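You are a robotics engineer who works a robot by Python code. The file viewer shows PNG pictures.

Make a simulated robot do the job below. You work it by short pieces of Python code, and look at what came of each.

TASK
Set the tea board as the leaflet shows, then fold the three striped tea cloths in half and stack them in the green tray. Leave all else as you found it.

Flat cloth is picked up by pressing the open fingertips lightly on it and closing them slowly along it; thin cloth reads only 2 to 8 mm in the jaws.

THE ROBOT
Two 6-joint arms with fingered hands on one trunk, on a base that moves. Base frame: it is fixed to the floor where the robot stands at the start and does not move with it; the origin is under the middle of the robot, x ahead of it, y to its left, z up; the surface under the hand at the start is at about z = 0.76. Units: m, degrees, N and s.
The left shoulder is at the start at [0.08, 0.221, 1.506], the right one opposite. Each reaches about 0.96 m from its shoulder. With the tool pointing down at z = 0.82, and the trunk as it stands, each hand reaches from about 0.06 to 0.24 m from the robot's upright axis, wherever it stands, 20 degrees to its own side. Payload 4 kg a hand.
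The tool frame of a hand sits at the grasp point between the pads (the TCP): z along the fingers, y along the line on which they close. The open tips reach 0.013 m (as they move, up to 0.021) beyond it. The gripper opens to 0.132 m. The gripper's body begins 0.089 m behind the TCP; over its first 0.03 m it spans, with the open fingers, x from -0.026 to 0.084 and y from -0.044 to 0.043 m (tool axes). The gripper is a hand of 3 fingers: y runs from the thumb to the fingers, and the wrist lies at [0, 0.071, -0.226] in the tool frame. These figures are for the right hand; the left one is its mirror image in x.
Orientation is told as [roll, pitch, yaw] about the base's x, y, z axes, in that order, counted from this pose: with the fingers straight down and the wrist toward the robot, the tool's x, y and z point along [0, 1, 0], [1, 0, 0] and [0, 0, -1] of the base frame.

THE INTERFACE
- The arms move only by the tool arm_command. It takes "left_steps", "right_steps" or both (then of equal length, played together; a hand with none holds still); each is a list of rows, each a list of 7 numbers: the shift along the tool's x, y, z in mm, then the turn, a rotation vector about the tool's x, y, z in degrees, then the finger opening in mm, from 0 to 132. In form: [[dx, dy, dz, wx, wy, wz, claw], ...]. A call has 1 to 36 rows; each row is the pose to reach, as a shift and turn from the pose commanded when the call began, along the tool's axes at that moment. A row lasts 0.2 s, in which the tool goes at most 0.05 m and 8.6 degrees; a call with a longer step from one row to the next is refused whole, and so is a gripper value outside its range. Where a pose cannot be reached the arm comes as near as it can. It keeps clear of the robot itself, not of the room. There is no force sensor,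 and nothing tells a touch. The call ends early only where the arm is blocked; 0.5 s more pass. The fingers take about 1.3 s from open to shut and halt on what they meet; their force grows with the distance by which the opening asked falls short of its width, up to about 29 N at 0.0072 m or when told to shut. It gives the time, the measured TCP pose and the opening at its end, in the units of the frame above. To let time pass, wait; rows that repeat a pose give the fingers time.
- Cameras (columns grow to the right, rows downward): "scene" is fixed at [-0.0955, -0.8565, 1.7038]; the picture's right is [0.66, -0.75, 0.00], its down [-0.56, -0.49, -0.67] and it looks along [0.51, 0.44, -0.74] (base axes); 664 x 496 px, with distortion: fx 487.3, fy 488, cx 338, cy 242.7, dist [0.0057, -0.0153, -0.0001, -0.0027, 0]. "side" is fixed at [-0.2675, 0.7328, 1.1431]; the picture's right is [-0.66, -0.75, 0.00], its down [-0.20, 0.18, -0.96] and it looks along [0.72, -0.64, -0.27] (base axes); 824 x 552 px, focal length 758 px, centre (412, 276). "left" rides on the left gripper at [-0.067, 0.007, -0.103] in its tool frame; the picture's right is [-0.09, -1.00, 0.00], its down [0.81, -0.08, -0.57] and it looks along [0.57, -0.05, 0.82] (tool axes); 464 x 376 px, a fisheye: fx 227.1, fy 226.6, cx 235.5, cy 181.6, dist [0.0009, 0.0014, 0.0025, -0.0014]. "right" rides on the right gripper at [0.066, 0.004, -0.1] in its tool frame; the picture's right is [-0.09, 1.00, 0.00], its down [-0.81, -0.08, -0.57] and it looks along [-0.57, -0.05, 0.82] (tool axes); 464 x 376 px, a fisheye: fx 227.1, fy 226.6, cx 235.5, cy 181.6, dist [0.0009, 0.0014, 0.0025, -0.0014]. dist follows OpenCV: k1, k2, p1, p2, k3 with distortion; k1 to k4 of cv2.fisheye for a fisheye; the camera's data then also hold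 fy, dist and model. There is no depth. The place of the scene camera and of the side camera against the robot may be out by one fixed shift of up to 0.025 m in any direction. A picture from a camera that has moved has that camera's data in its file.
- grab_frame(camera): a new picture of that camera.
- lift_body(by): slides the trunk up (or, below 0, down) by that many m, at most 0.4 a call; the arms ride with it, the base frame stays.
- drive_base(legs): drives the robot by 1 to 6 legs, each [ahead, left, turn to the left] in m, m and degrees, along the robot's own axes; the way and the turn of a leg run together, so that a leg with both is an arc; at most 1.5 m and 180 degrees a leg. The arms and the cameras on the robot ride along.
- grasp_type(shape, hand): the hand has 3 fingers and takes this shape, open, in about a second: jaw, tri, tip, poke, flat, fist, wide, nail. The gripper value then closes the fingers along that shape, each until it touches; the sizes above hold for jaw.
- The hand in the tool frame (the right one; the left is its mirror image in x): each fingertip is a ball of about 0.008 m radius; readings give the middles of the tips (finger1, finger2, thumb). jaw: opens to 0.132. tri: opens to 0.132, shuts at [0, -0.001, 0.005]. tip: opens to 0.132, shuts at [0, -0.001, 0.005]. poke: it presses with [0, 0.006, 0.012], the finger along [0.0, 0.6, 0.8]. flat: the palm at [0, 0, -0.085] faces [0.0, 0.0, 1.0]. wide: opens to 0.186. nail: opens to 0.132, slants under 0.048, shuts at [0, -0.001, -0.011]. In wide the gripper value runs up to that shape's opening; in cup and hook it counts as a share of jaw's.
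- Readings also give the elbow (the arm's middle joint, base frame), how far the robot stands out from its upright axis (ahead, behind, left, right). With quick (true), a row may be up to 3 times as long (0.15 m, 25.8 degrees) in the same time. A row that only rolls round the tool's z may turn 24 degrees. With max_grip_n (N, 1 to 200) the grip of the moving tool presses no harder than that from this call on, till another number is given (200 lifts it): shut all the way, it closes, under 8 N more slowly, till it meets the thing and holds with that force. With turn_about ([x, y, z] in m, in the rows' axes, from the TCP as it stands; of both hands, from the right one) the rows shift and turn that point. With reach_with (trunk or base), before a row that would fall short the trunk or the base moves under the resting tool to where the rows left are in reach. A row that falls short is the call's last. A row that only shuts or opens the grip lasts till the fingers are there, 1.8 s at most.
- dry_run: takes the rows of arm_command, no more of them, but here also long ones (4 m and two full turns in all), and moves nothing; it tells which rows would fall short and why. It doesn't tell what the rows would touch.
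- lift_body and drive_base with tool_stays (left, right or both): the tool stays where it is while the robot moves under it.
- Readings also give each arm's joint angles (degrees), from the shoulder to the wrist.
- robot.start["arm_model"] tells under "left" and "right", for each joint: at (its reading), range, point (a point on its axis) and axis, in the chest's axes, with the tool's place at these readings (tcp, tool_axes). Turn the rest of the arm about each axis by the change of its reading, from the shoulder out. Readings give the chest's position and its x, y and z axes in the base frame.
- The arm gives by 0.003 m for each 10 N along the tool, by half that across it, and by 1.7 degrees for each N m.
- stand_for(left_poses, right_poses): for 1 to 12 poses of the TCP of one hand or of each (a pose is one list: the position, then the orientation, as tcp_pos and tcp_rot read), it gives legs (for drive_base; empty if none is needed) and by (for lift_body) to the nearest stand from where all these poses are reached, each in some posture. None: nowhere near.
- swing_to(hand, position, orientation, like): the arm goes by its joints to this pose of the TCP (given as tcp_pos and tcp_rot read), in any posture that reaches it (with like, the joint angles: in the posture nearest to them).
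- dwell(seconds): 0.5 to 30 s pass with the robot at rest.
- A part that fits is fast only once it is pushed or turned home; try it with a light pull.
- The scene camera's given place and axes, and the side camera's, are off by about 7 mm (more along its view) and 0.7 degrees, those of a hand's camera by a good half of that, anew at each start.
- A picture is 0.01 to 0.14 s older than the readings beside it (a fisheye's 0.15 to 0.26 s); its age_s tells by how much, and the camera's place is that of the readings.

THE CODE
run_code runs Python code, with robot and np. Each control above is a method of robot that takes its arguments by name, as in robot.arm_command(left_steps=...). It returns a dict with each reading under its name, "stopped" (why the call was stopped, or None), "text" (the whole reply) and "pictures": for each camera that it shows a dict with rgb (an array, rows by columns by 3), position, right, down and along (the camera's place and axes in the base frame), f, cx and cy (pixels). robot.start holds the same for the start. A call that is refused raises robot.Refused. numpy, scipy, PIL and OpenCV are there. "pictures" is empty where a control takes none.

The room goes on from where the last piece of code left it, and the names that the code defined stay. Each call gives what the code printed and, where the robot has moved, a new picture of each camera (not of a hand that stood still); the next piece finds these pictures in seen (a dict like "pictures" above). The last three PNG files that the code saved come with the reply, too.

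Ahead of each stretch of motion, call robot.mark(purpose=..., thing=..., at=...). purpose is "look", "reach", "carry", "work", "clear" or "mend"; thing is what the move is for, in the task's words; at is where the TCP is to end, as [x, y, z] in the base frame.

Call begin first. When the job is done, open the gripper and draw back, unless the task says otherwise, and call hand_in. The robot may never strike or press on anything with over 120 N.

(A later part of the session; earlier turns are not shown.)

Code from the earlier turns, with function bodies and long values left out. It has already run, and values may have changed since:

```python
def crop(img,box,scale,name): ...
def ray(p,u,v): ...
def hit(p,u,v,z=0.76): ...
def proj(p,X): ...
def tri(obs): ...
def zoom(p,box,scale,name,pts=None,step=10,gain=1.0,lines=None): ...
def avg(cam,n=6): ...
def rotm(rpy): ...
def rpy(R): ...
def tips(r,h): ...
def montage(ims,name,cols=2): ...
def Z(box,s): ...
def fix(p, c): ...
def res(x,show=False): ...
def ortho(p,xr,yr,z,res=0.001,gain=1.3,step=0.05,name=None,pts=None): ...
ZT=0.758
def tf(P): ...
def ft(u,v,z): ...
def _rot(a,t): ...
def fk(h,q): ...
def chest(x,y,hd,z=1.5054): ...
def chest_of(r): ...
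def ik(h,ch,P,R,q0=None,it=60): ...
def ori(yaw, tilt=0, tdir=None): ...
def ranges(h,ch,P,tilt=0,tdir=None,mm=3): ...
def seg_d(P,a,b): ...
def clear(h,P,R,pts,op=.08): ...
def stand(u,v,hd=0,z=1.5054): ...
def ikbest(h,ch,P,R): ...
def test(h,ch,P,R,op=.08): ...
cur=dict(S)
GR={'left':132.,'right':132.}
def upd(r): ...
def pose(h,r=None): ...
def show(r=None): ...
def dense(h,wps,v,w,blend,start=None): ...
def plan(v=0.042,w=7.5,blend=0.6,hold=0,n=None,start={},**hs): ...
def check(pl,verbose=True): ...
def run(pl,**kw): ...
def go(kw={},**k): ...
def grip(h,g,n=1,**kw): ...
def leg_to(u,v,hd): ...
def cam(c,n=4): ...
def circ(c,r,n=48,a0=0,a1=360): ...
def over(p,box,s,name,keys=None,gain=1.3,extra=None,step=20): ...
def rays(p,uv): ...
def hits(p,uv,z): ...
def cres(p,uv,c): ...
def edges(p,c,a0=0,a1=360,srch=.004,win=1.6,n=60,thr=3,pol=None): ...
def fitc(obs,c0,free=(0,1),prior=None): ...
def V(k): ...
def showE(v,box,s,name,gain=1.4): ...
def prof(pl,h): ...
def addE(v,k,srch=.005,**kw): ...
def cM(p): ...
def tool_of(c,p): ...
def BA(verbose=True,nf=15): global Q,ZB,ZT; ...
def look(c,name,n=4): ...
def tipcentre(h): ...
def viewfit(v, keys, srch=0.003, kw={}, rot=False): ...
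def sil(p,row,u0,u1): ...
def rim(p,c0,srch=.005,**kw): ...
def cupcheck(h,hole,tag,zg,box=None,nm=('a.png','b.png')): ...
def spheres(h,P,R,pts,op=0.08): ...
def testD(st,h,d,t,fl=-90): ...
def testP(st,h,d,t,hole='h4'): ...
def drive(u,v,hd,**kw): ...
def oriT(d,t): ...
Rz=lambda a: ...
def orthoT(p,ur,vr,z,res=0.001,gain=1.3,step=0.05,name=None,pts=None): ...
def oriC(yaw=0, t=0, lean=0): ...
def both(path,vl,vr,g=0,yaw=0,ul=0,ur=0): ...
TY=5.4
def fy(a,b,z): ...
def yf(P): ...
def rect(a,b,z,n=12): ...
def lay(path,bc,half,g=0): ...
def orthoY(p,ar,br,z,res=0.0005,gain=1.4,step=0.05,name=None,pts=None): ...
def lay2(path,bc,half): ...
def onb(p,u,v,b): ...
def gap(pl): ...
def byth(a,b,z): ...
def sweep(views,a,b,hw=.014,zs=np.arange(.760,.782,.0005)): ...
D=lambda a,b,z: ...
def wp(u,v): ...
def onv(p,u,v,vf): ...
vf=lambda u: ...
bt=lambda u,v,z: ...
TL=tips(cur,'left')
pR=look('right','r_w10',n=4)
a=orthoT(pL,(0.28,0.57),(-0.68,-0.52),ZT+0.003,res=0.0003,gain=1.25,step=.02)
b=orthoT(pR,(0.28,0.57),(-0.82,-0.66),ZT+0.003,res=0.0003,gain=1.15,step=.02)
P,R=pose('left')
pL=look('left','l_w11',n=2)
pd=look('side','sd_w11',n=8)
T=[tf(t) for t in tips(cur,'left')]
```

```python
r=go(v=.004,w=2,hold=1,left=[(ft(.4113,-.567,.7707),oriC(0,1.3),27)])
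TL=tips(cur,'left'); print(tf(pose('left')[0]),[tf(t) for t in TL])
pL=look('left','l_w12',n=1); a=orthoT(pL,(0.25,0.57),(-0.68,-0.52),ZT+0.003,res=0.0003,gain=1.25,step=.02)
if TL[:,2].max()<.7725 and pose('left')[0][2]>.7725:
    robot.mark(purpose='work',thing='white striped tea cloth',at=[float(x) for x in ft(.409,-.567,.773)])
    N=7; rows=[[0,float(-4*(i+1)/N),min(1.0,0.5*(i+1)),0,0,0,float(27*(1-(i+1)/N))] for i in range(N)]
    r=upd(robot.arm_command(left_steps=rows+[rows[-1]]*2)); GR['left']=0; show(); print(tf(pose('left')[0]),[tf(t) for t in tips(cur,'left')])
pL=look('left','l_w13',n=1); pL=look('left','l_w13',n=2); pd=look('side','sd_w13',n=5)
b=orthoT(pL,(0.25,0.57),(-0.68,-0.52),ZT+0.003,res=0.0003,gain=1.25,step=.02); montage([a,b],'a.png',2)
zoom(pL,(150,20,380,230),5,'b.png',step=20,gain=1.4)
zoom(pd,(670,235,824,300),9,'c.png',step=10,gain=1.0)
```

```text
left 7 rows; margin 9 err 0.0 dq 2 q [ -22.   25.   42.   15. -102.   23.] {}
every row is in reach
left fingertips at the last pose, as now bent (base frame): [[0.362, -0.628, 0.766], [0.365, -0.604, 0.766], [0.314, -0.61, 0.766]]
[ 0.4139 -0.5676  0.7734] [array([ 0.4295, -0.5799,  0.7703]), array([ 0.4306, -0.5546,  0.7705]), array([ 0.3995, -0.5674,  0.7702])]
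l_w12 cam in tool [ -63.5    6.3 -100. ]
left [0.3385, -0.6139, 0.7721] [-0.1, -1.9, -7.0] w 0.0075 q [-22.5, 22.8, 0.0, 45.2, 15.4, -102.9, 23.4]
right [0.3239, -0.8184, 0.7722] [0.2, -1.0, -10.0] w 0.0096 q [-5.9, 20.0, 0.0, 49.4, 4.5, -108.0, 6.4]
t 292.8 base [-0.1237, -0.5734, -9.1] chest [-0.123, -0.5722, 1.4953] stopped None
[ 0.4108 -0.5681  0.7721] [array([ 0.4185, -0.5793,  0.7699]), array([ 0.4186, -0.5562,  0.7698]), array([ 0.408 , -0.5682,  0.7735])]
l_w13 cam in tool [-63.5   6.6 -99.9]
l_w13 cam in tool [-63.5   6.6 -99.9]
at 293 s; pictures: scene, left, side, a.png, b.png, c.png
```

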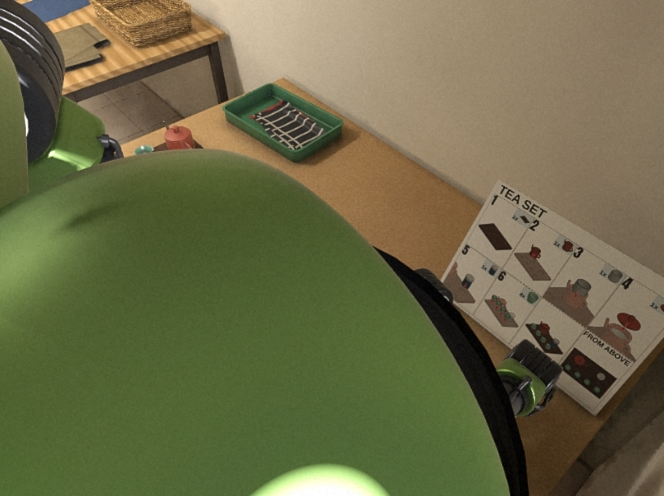

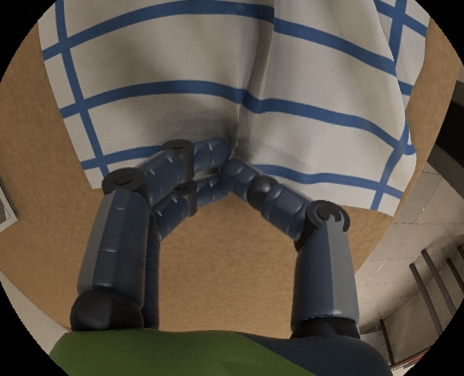

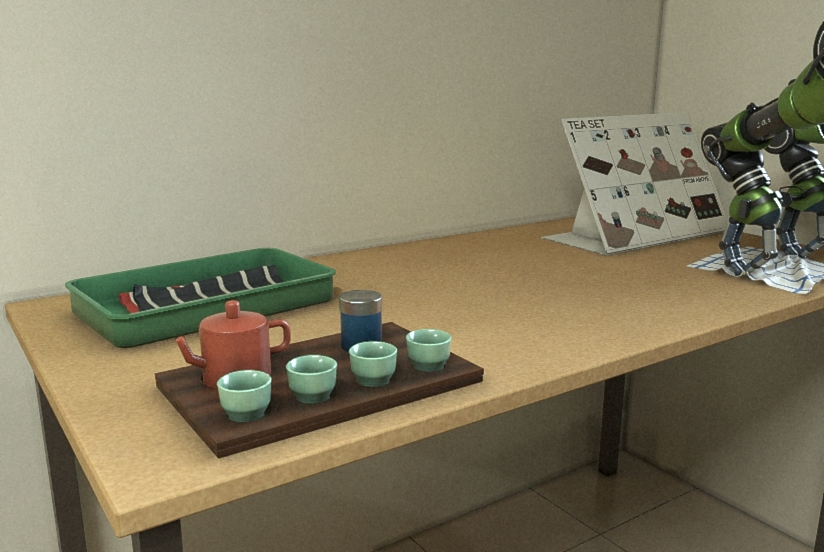

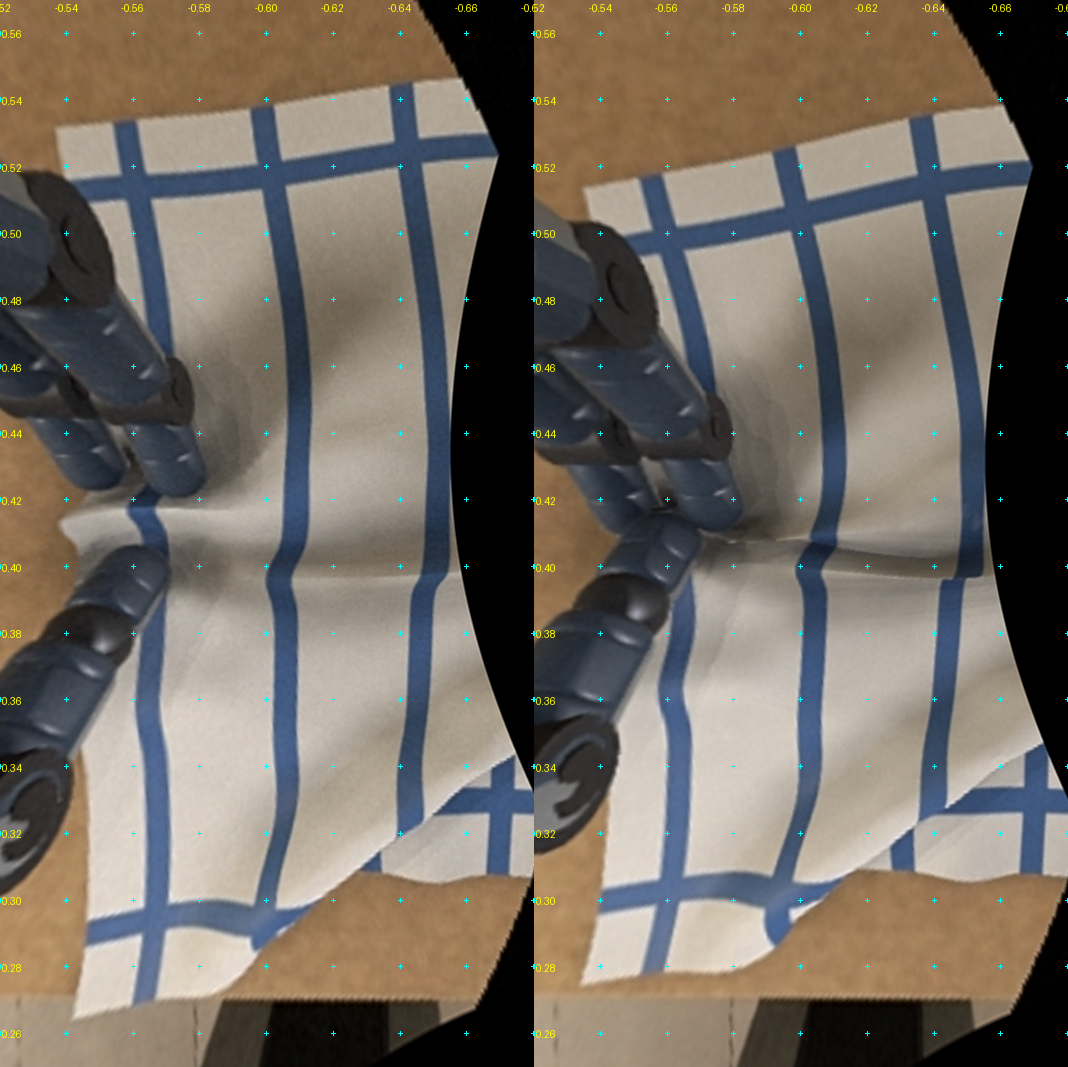

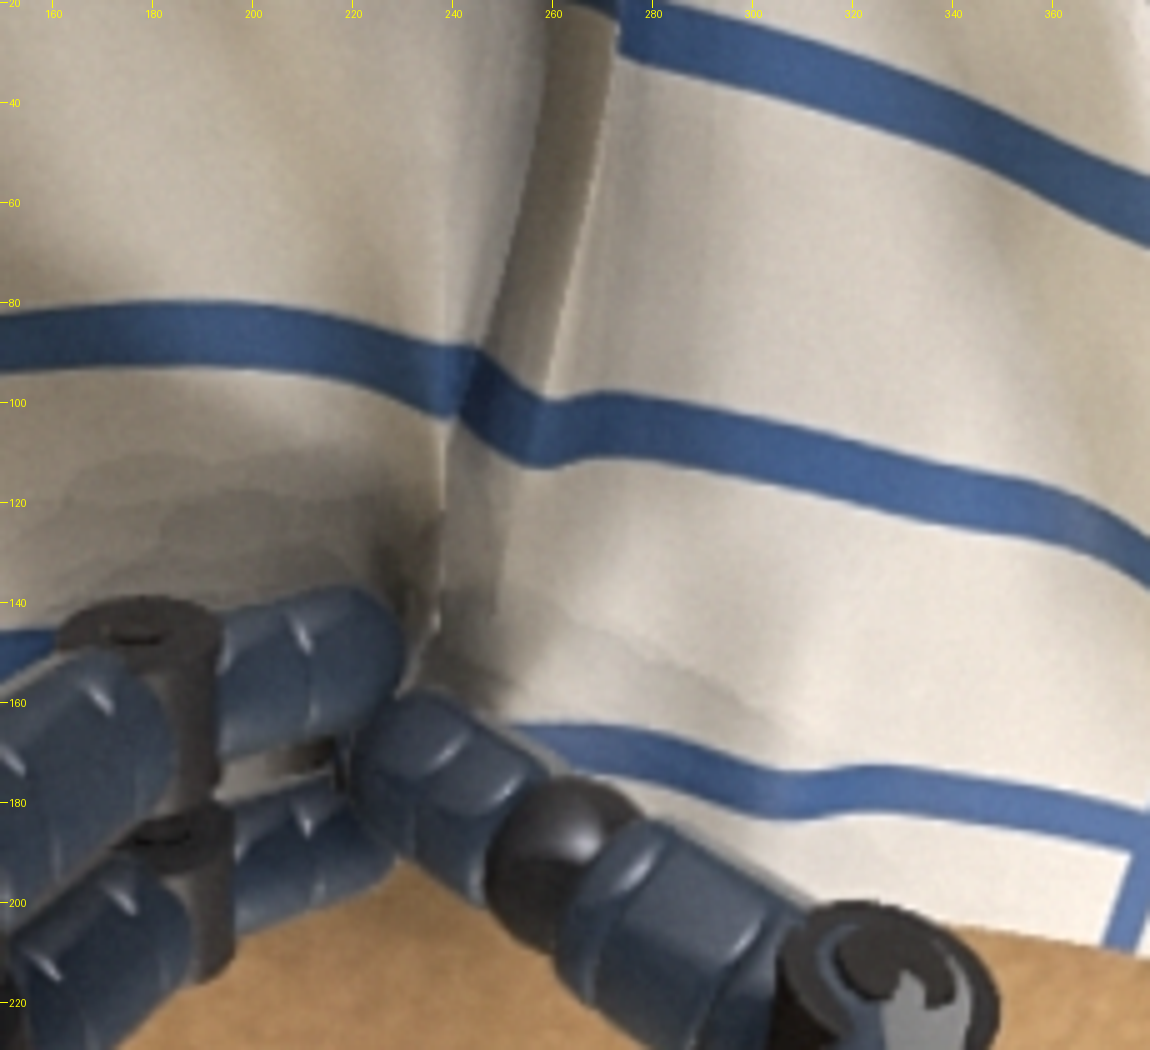

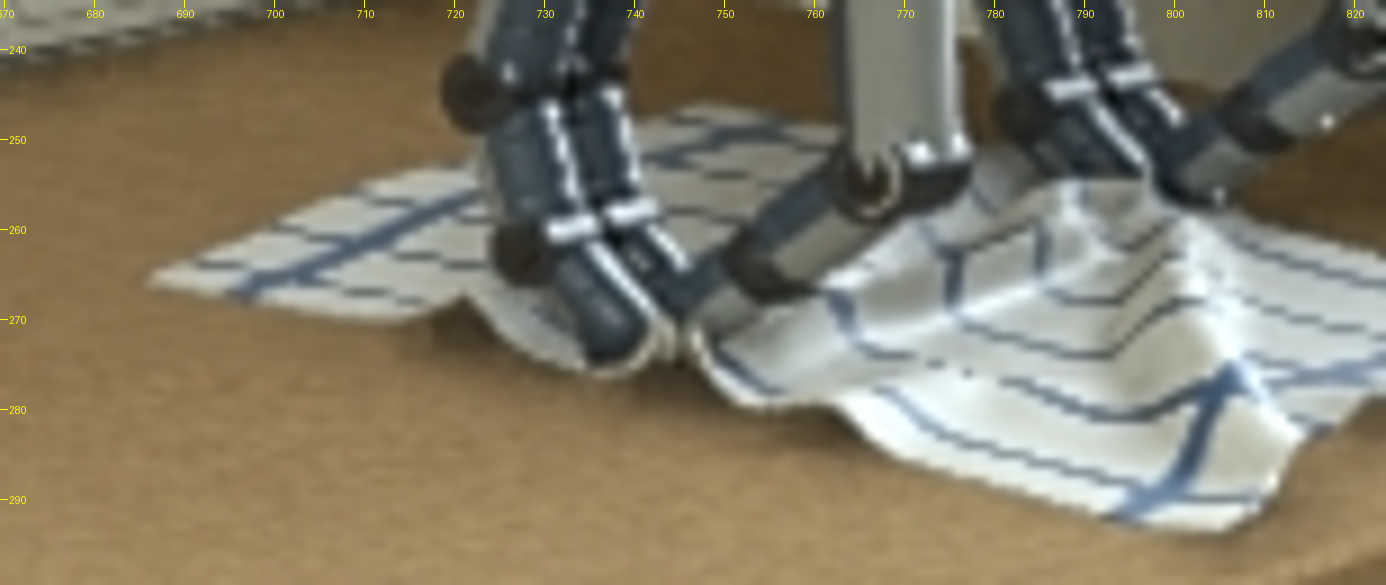

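```python
PL=tf(pose('left')[0]); PR=tf(pose('right')[0]); print(PL,PR)
prof_=[(.80,7,.25),(.83,15,.5),(.87,25,.8),(.92,33,1),(.968,40,1)]
L=[(ft(PL[0]+(.445-PL[0])*k,PL[1]+(-.5655-PL[1])*k,z),oriC(-2*k,t),0) for z,t,k in prof_]
Rr=[(ft(PR[0]+(.4375-PR[0])*k,PR[1],z),oriC(-3+k,t),0) for z,t,k in prof_]
pl=plan(v=0.02,w=5,left=L,right=Rr); ok=check(pl); g=gap(pl); print(g)
if ok and g[0]>.01:
    robot.mark(purpose='work',thing='white striped tea cloth (fold in half)',at=[float(x) for x in ft(.4375,PR[1],.968)])
    r=run(pl); show()
    pL=look('left','l_w14',n=1); pR=look('right','r_w14',n=1); pd=look('side','sd_w14',n=3)
    a=zoom(pL,(200,0,370,200),4,'a.png',step=20,gain=1.4); b=zoom(pR,(110,0,280,200),4,'b.png',step=20,gain=1.3); montage([a,b],'a.png',2)
    zoom(pd,(690,140,824,262),9,'b.png',step=10,gain=1.1)
```

```text
[ 0.4108 -0.5681  0.7721] [ 0.4212 -0.7728  0.7722]
left 13 rows; margin 8 err 0.0 dq 9 q [ -29.    0.  107.    0. -107.   29.] {}
right 13 rows; margin 4 err 0.0 dq 9 q [  -9.   -6.  114.   -0. -108.    9.] {}
every row is in reach
left fingertips at the last pose, as now bent (base frame): [[0.377, -0.628, 0.968], [0.38, -0.604, 0.967], [0.368, -0.614, 0.964]]
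right fingertips at the last pose, as now bent (base frame): [[0.348, -0.808, 0.968], [0.344, -0.832, 0.969], [0.336, -0.818, 0.965]]
(0.016, 4, 'cam', 'cam')
left [0.37, -0.6148, 0.9653] [0.1, -39.4, -8.8] w 0.0066 q [-29.5, -0.1, 0.0, 107.3, 0.2, -107.7, 30.1]
right [0.3388, -0.8197, 0.9656] [-0.1, -39.7, -9.0] w 0.0066 q [-8.8, -6.7, 0.0, 114.2, 0.0, -107.7, 8.6]
t 296.3 base [-0.1237, -0.5734, -9.1] chest [-0.1243, -0.5721, 1.4952] stopped None
l_w14 cam in tool [-61.3   7.5 -98.2]
r_w14 cam in tool [  65.6    2.5 -100.2]
at 298 s; pictures: scene, right, left, side, a.png, b.png
```

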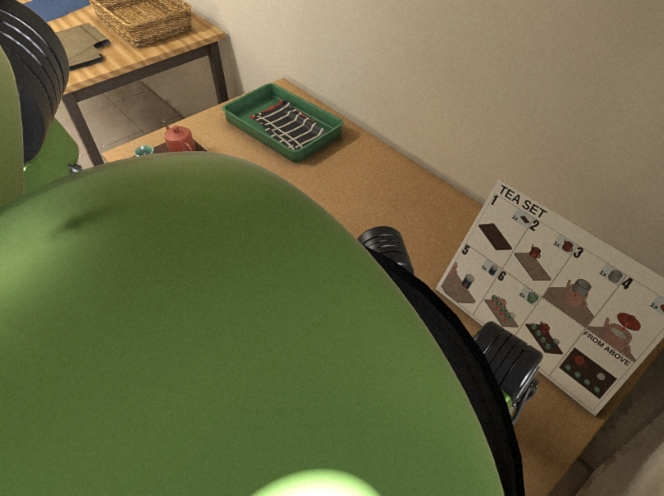

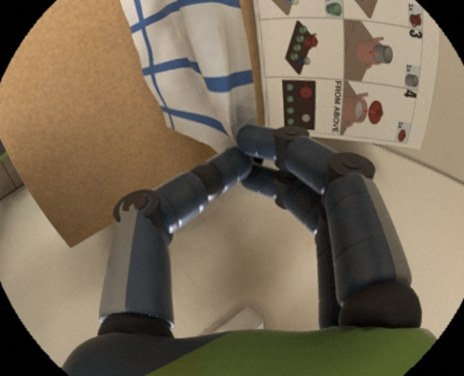

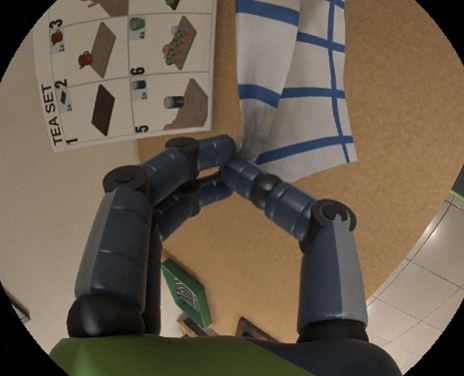

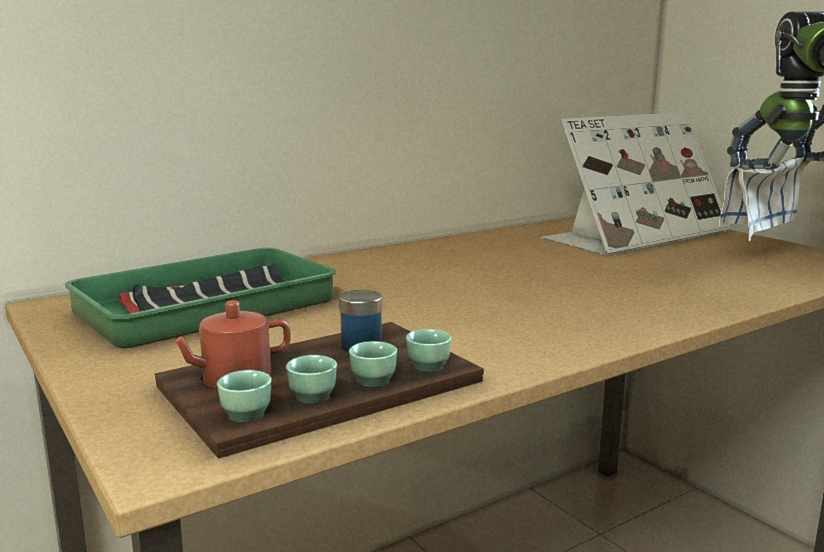

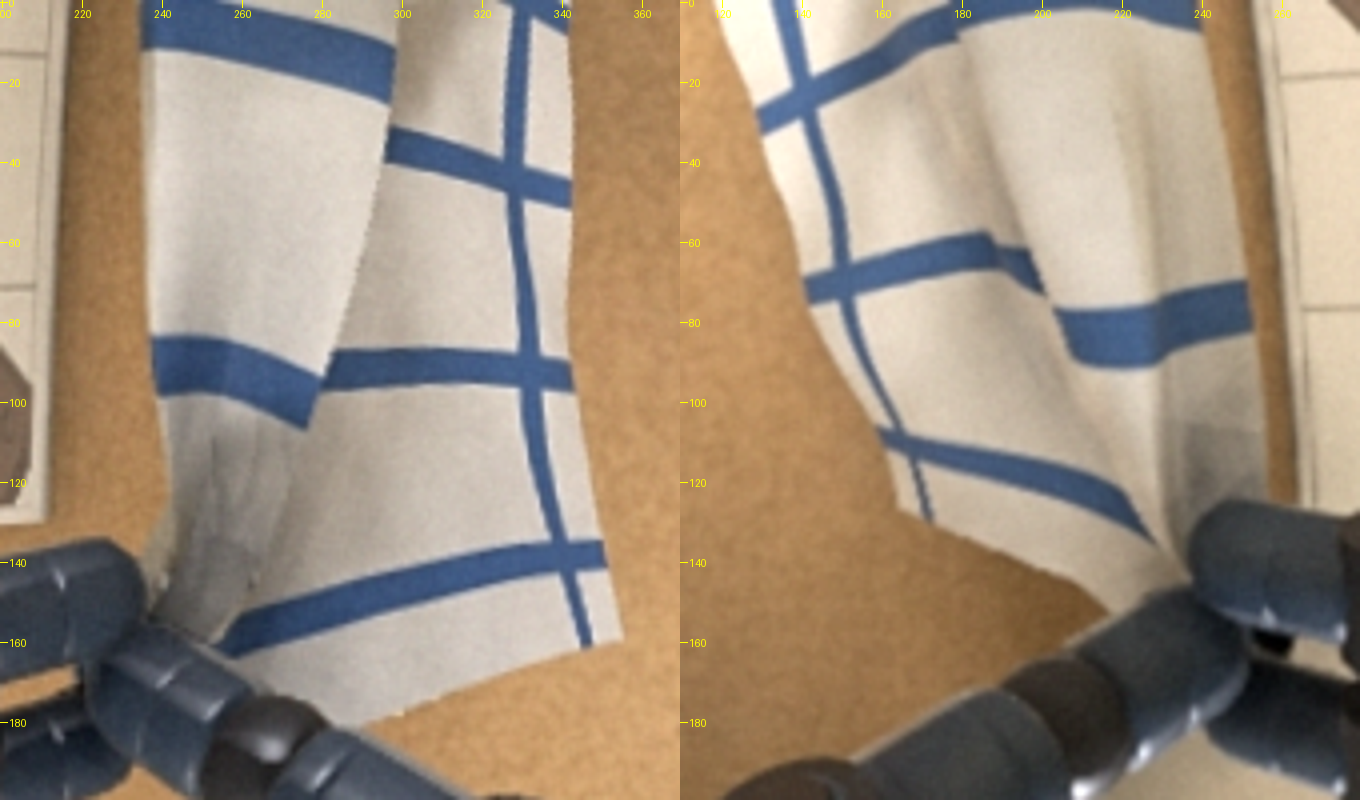

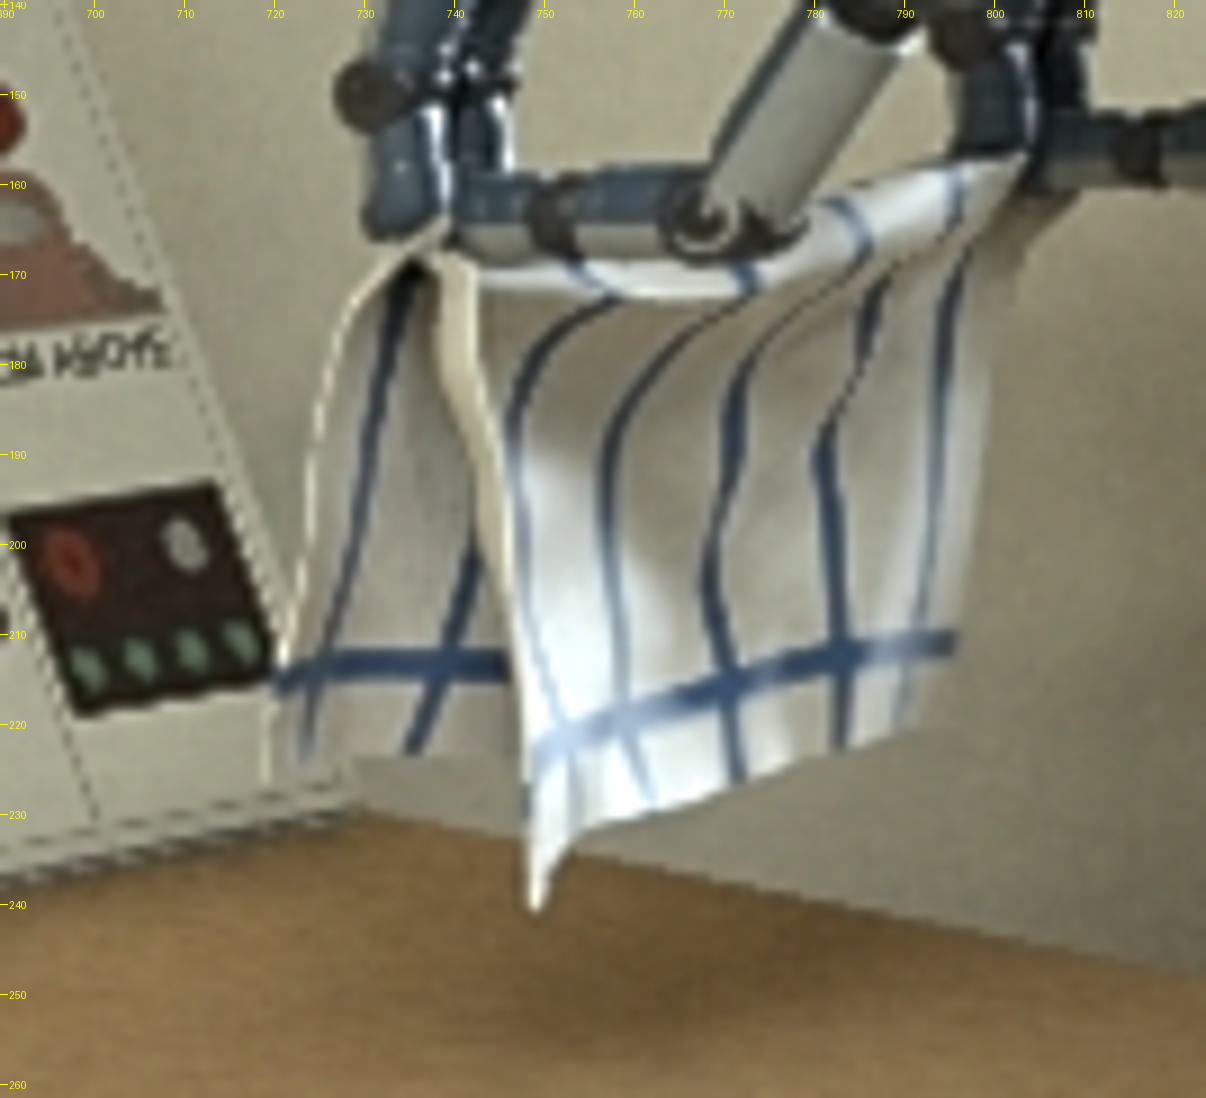

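```python
PLh,PRh=pose('left')[0],pose('right')[0]
for nm,ob,Ph in [('L near',[(pd,749,240.5),(pL,355,159)],PLh),('L stripe near',[(pd,753.5,231.5),(pL,350,138)],PLh),('R near',[(pd,792.5,221),(pR,164,127)],PRh),('R 2',[(pd,783,223),(pR,141,72)],PRh)]:
    X,e=tri(ob); print(nm,tf(X),e,'rel',(tf(X)-tf(Ph)).round(3),round(np.linalg.norm(X-Ph),3))
print('L far',onv(pd,719,226,lambda u:-.545)-tf(PLh))
robot.mark(purpose='carry',thing='white striped tea cloth',at=[float(x) for x in fy(.04,-.12,.81)])
r=drive(.247,.185,4.0); show(); print(yf(pose('left')[0]),yf(pose('right')[0]))
pL=look('left','l_w15',n=1); pR=look('right','r_w15',n=1); pd=look('side','sd_w15',n=2); ps=look('scene','sc_w15',n=1)
zoom(pd,(150,150,400,320),5,'b.png',step=20,gain=1.1); zoom(ps,(230,60,370,180),8,'c.png',step=20,gain=1.2)
```

```text
L near [ 0.3953 -0.5429  0.8332] [array([-0.5, -0.2]), array([ 0.9, -0.1])] rel [-0.047  0.022 -0.132] 0.142
L stripe near [ 0.4036 -0.5654  0.8457] [array([-1.1, -0.4]), array([ 2. , -0.4])] rel [-0.039 -0.    -0.12 ] 0.126
R near [ 0.4482 -0.7861  0.8304] [array([2. , 0.4]), array([ 2.6, -2.5])] rel [ 0.012 -0.014 -0.135] 0.136
R 2 [ 0.4359 -0.7246  0.836 ] [array([0.7, 0.2]), array([ 1.1, -1. ])] rel [-0.     0.048 -0.13 ] 0.138
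L far [ 0.01591918  0.0201     -0.11731542]
leg [0.313 0.764 0.   ] 6.1 -> [0.2418 0.1912 0.    ] 4.1 None
left [0.7648, 0.1687, 0.9653] [0.4, -39.7, -2.9] w 0.0066 q [-29.6, -0.1, 0.0, 107.3, -0.1, -107.5, 30.1]
right [0.7553, -0.0377, 0.9654] [0.0, -39.7, -2.9] w 0.0057 q [-8.9, -6.7, 0.0, 114.1, 0.0, -107.7, 8.8]
t 303.0 base [0.2633, 0.1603, -2.9] chest [0.2682, 0.1575, 1.4952] stopped None
[-0.0607 -0.0519  0.9653] [-0.0643 -0.2585  0.9654]
l_w15 cam in tool [-59.5   7.7 -97.4]
r_w15 cam in tool [ 66.3   2.7 -99.9]
at 305 s; pictures: scene, right, left, side, b.png, c.png
```

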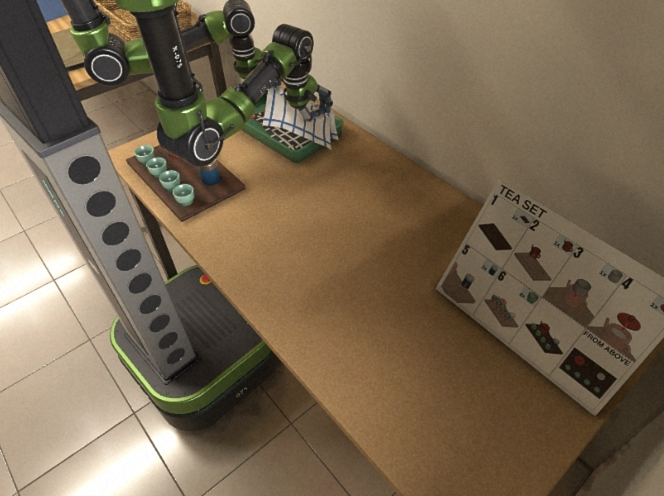

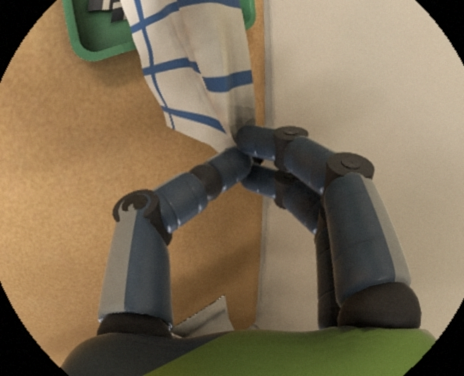

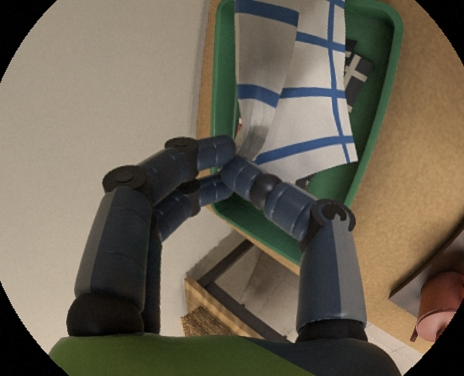

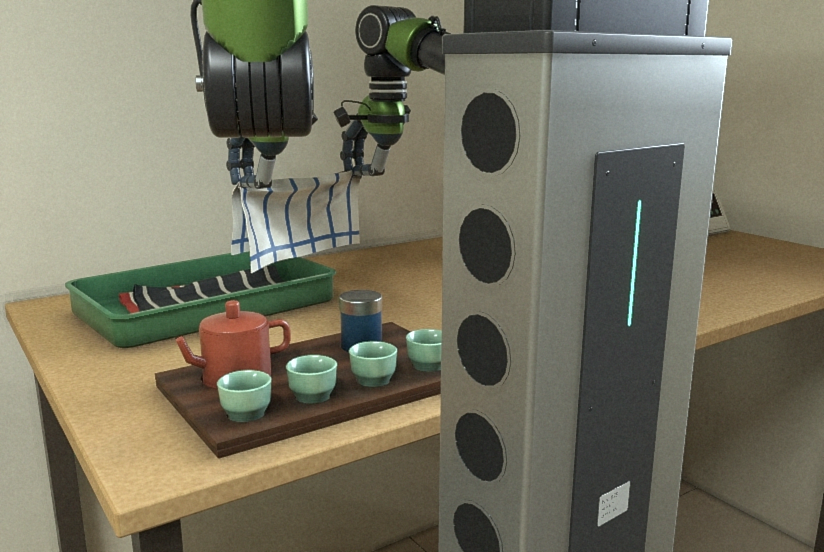

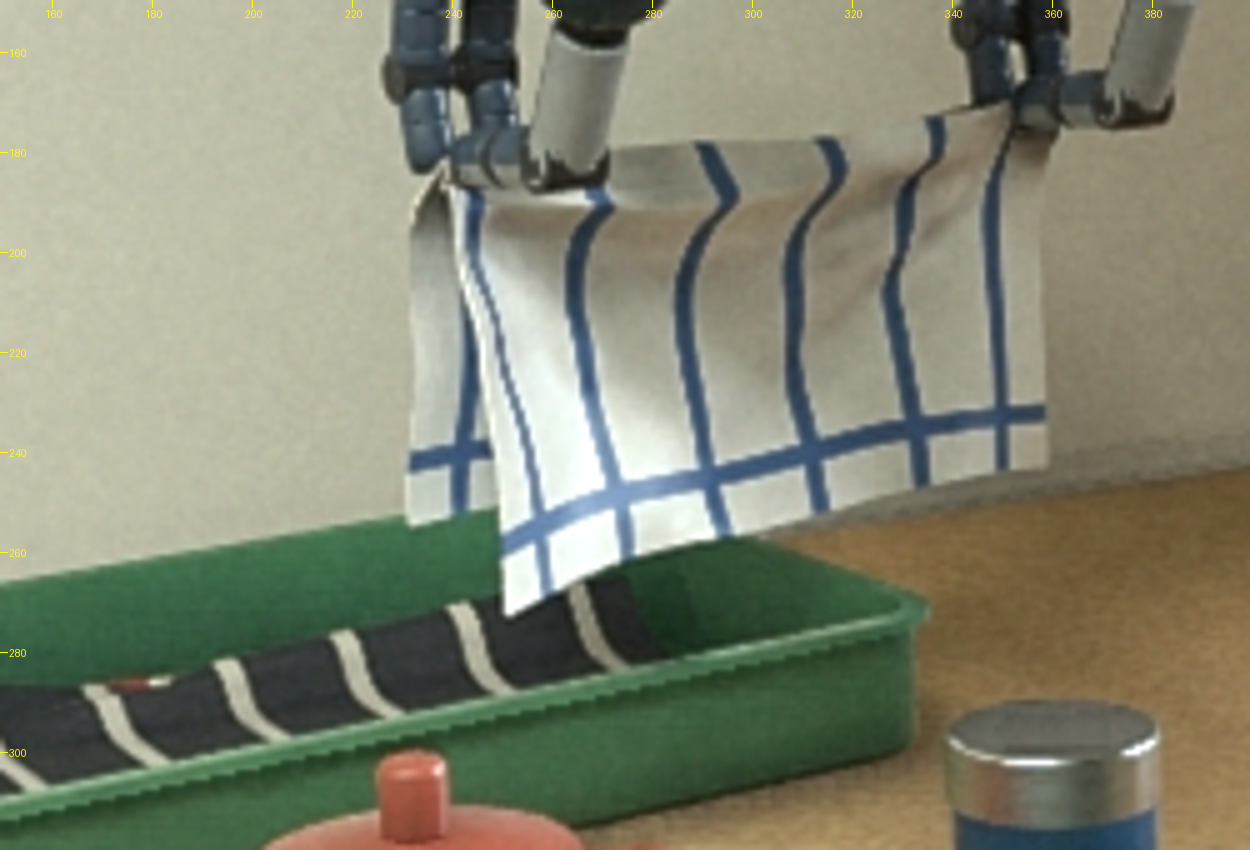

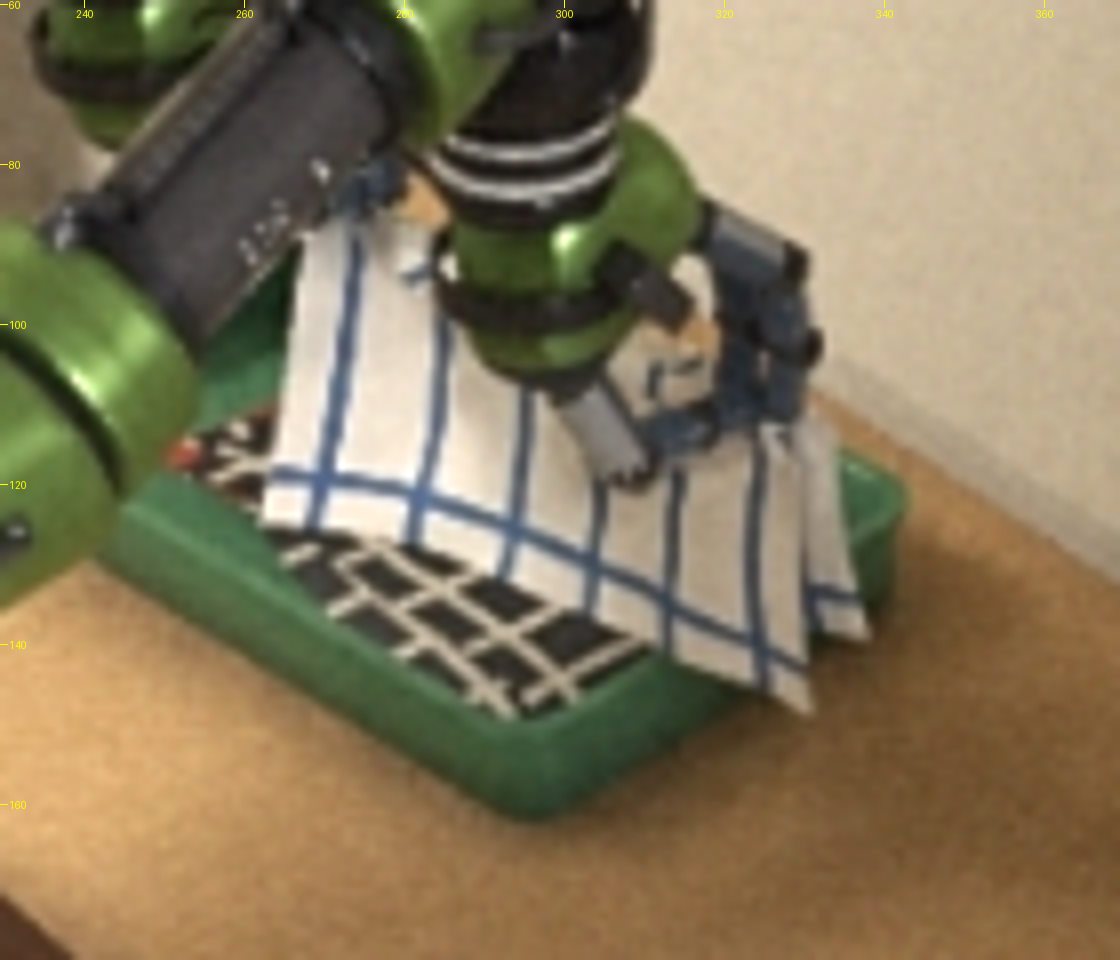

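```python
for (u,v),b in zip([(143.5,285.5),(168,287),(194.5,281.5),(218,275.5),(241,270),(264,265.5)],[.075,.032,-.005,-.047,-.09,-.133]): print(onb(V('sd_b15'),u,v,b))
half=np.linalg.norm(pose('left')[0]-pose('right')[0])/2; print(half)
def lay3(path,g=None):
    o={'left':[],'right':[]}
    for ac,bc,z,t,y,dz,*gg in path:
        s,c=np.sin(np.radians(y)),np.cos(np.radians(y))
        for h,k in(('left',1),('right',-1)): o[h].append((fy(ac-k*half*s,bc+k*half*c,z-k*dz),oriC(TY+y,t),gg[0] if gg else 0))
    return o
path=[(-.063,-.012,.962,39,-6,0),(-.067,-.010,.915,35,-8,0),(-.06,-.011,.890,32,-8,0),(-.02,-.015,.864,30,-7,0),(.022,-.019,.836,30,-6,.001),(.057,-.022,.810,30,-6,.003)]
pl=plan(v=[.032,.02,.016,.018,.016,.013],w=5,**lay3(path)); ok=check(pl); g=gap(pl); print(g)
for (P1,_,_),(P2,_,_) in zip(pl[1]['left'],pl[1]['right']): print(yf(P1),yf(P2))
```

```text
[0.0615 0.075  0.7943]
[0.0701 0.0319 0.7816]
[ 0.0481 -0.005   0.7892]
[ 0.0476 -0.047   0.7921]
[ 0.0476 -0.0899  0.7942]
[ 0.0446 -0.1329  0.7955]
0.10330926870324848
left 20 rows; margin 7 err 0.0 dq 6 q [ -5.  22.  53.   0. -85.   0.] {}
right 20 rows; margin 7 err 0.0 dq 6 q [-22.  25.  49.   4. -83.  26.] {}
every row is in reach
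left fingertips at the last pose, as now bent (base frame): [[0.903, 0.286, 0.807], [0.905, 0.31, 0.808], [0.894, 0.299, 0.806]]
right fingertips at the last pose, as now bent (base frame): [[0.879, 0.105, 0.813], [0.875, 0.081, 0.813], [0.868, 0.094, 0.811]]
(0.016, 2, 'cam', 'cam')
[-0.0601 -0.0441  0.9651] [-0.0649 -0.2507  0.9652]
[-0.0588 -0.0211  0.9646] [-0.0664 -0.2274  0.9647]
[-0.057   0.0102  0.9639] [-0.0684 -0.1958  0.9639]
[-0.0552  0.0414  0.9631] [-0.0706 -0.1643  0.9632]
[-0.0534  0.0709  0.9613] [-0.0727 -0.1345  0.9614]
[-0.0524  0.0882  0.9521] [-0.0752 -0.1169  0.952 ]
[-0.0524  0.0915  0.9342] [-0.0782 -0.1133  0.9342]
[-0.0515  0.092   0.9158] [-0.0796 -0.1127  0.9158]
[-0.0478  0.0916  0.9   ] [-0.0765 -0.113   0.8999]
[-0.0393  0.0907  0.887 ] [-0.0677 -0.1139  0.8871]
[-0.0259  0.0893  0.8766] [-0.0537 -0.1154  0.8772]
[-0.0117  0.088   0.8668] [-0.0389 -0.1169  0.8679]
[0.0017 0.0867 0.8574] [-0.0247 -0.1183  0.8592]
[0.0144 0.0855 0.8483] [-0.0112 -0.1196  0.8508]
[0.0269 0.0843 0.8392] [ 0.002  -0.1208  0.8426]
[0.038  0.0833 0.8308] [ 0.0143 -0.122   0.8348]
[0.0481 0.0824 0.8228] [ 0.0252 -0.1229  0.8274]
[0.058  0.0816 0.8148] [ 0.0358 -0.1238  0.8202]
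[0.0653 0.0809 0.809 ] [ 0.0436 -0.1246  0.8148]
[0.0678 0.0808 0.807 ] [ 0.0462 -0.1247  0.813 ]
at 305 s; pictures: scene, side
```

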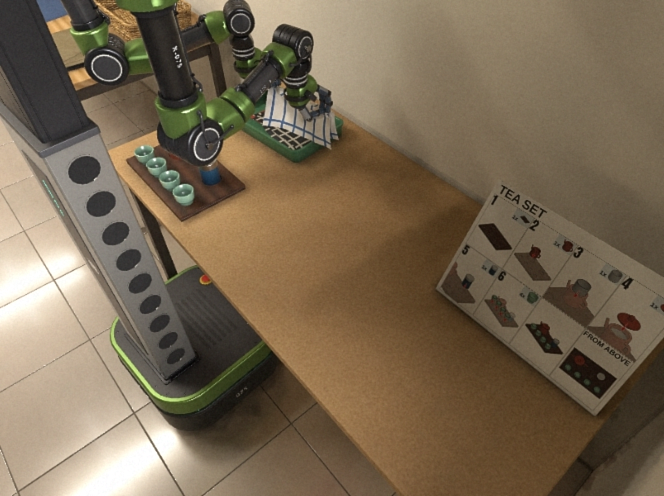

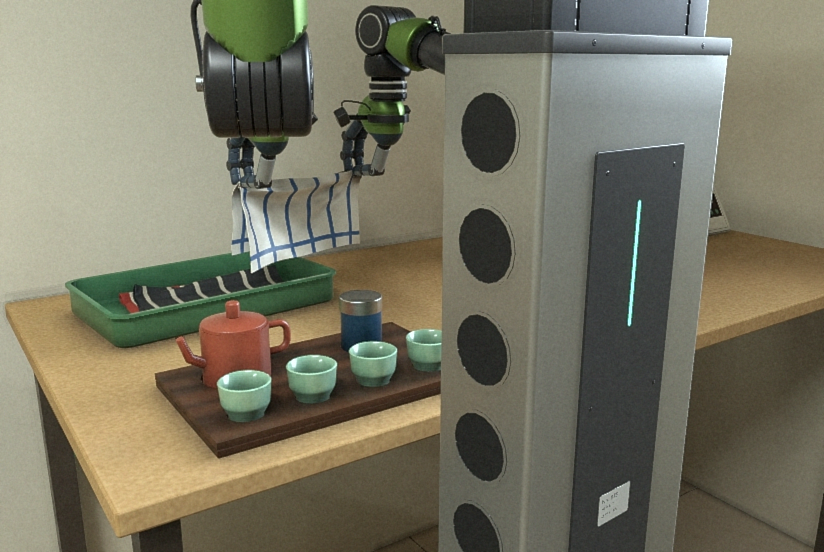

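```python
path=[(-.061,-.012,.962,39,-6,0),(-.066,-.010,.932,37,-8,0),(-.078,-.009,.909,35,-8,0),(-.068,-.010,.890,32,-8,0),(-.02,-.015,.864,30,-7,0),(.022,-.019,.837,30,-6,.001),(.057,-.022,.811,30,-6,.003)]
pl=plan(v=[.032,.018,.016,.014,.018,.016,.013],w=5,blend=.45,**lay3(path)); ok=check(pl); g=gap(pl); print(g)
if ok and g[0]>.01:
    robot.mark(purpose='carry',thing='white striped tea cloth',at=[float(x) for x in fy(.046,-.125,.814)])
    r=run(pl); show(); print(yf(pose('left')[0]),yf(pose('right')[0]))
    pL=look('left','l_w16',n=1); pR=look('right','r_w16',n=1); pd=look('side','sd_w16',n=1); ps=look('scene','sc_w16',n=1)
    a=orthoY(pL,(-.13,.15),(-.04,.2),.776,gain=1.5); b=orthoY(pR,(-.13,.15),(-.22,.02),.776,gain=1.4); montage([a,b],'a.png',2)
    zoom(pd,(50,200,370,360),4,'b.png',step=20,gain=1.2)
    zoom(ps,(215,60,355,170),8,'c.png',step=20,gain=1.2)
```

```text
left 21 rows; margin 7 err 0.0 dq 7 q [ -5.  22.  54.   0. -85.   0.] {}
right 21 rows; margin 7 err 0.0 dq 6 q [-22.  25.  49.   4. -83.  26.] {}
every row is in reach
left fingertips at the last pose, as now bent (base frame): [[0.903, 0.286, 0.809], [0.905, 0.31, 0.809], [0.894, 0.299, 0.807]]
right fingertips at the last pose, as now bent (base frame): [[0.879, 0.105, 0.814], [0.875, 0.081, 0.814], [0.868, 0.094, 0.812]]
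(0.016, 4, 'cam', 'cam')
left [0.8973, 0.2996, 0.8076] [0.0, -29.7, -7.6] w 0.0066 q [-5.1, 20.6, 0.0, 55.9, 0.0, -86.5, 0.6]
right [0.87, 0.0942, 0.8136] [-0.2, -29.9, -7.5] w 0.0057 q [-22.2, 24.2, 0.0, 51.3, 4.4, -84.4, 25.9]
t 309.8 base [0.2633, 0.1604, -2.9] chest [0.271, 0.16, 1.4952] stopped None
[0.0682 0.0827 0.8076] [ 0.0466 -0.1234  0.8136]
l_w16 cam in tool [-62.7   6.5 -99.6]
r_w16 cam in tool [  65.1    3.  -100.2]
at 310 s; pictures: scene, right, left, side, a.png, b.png, c.png
```

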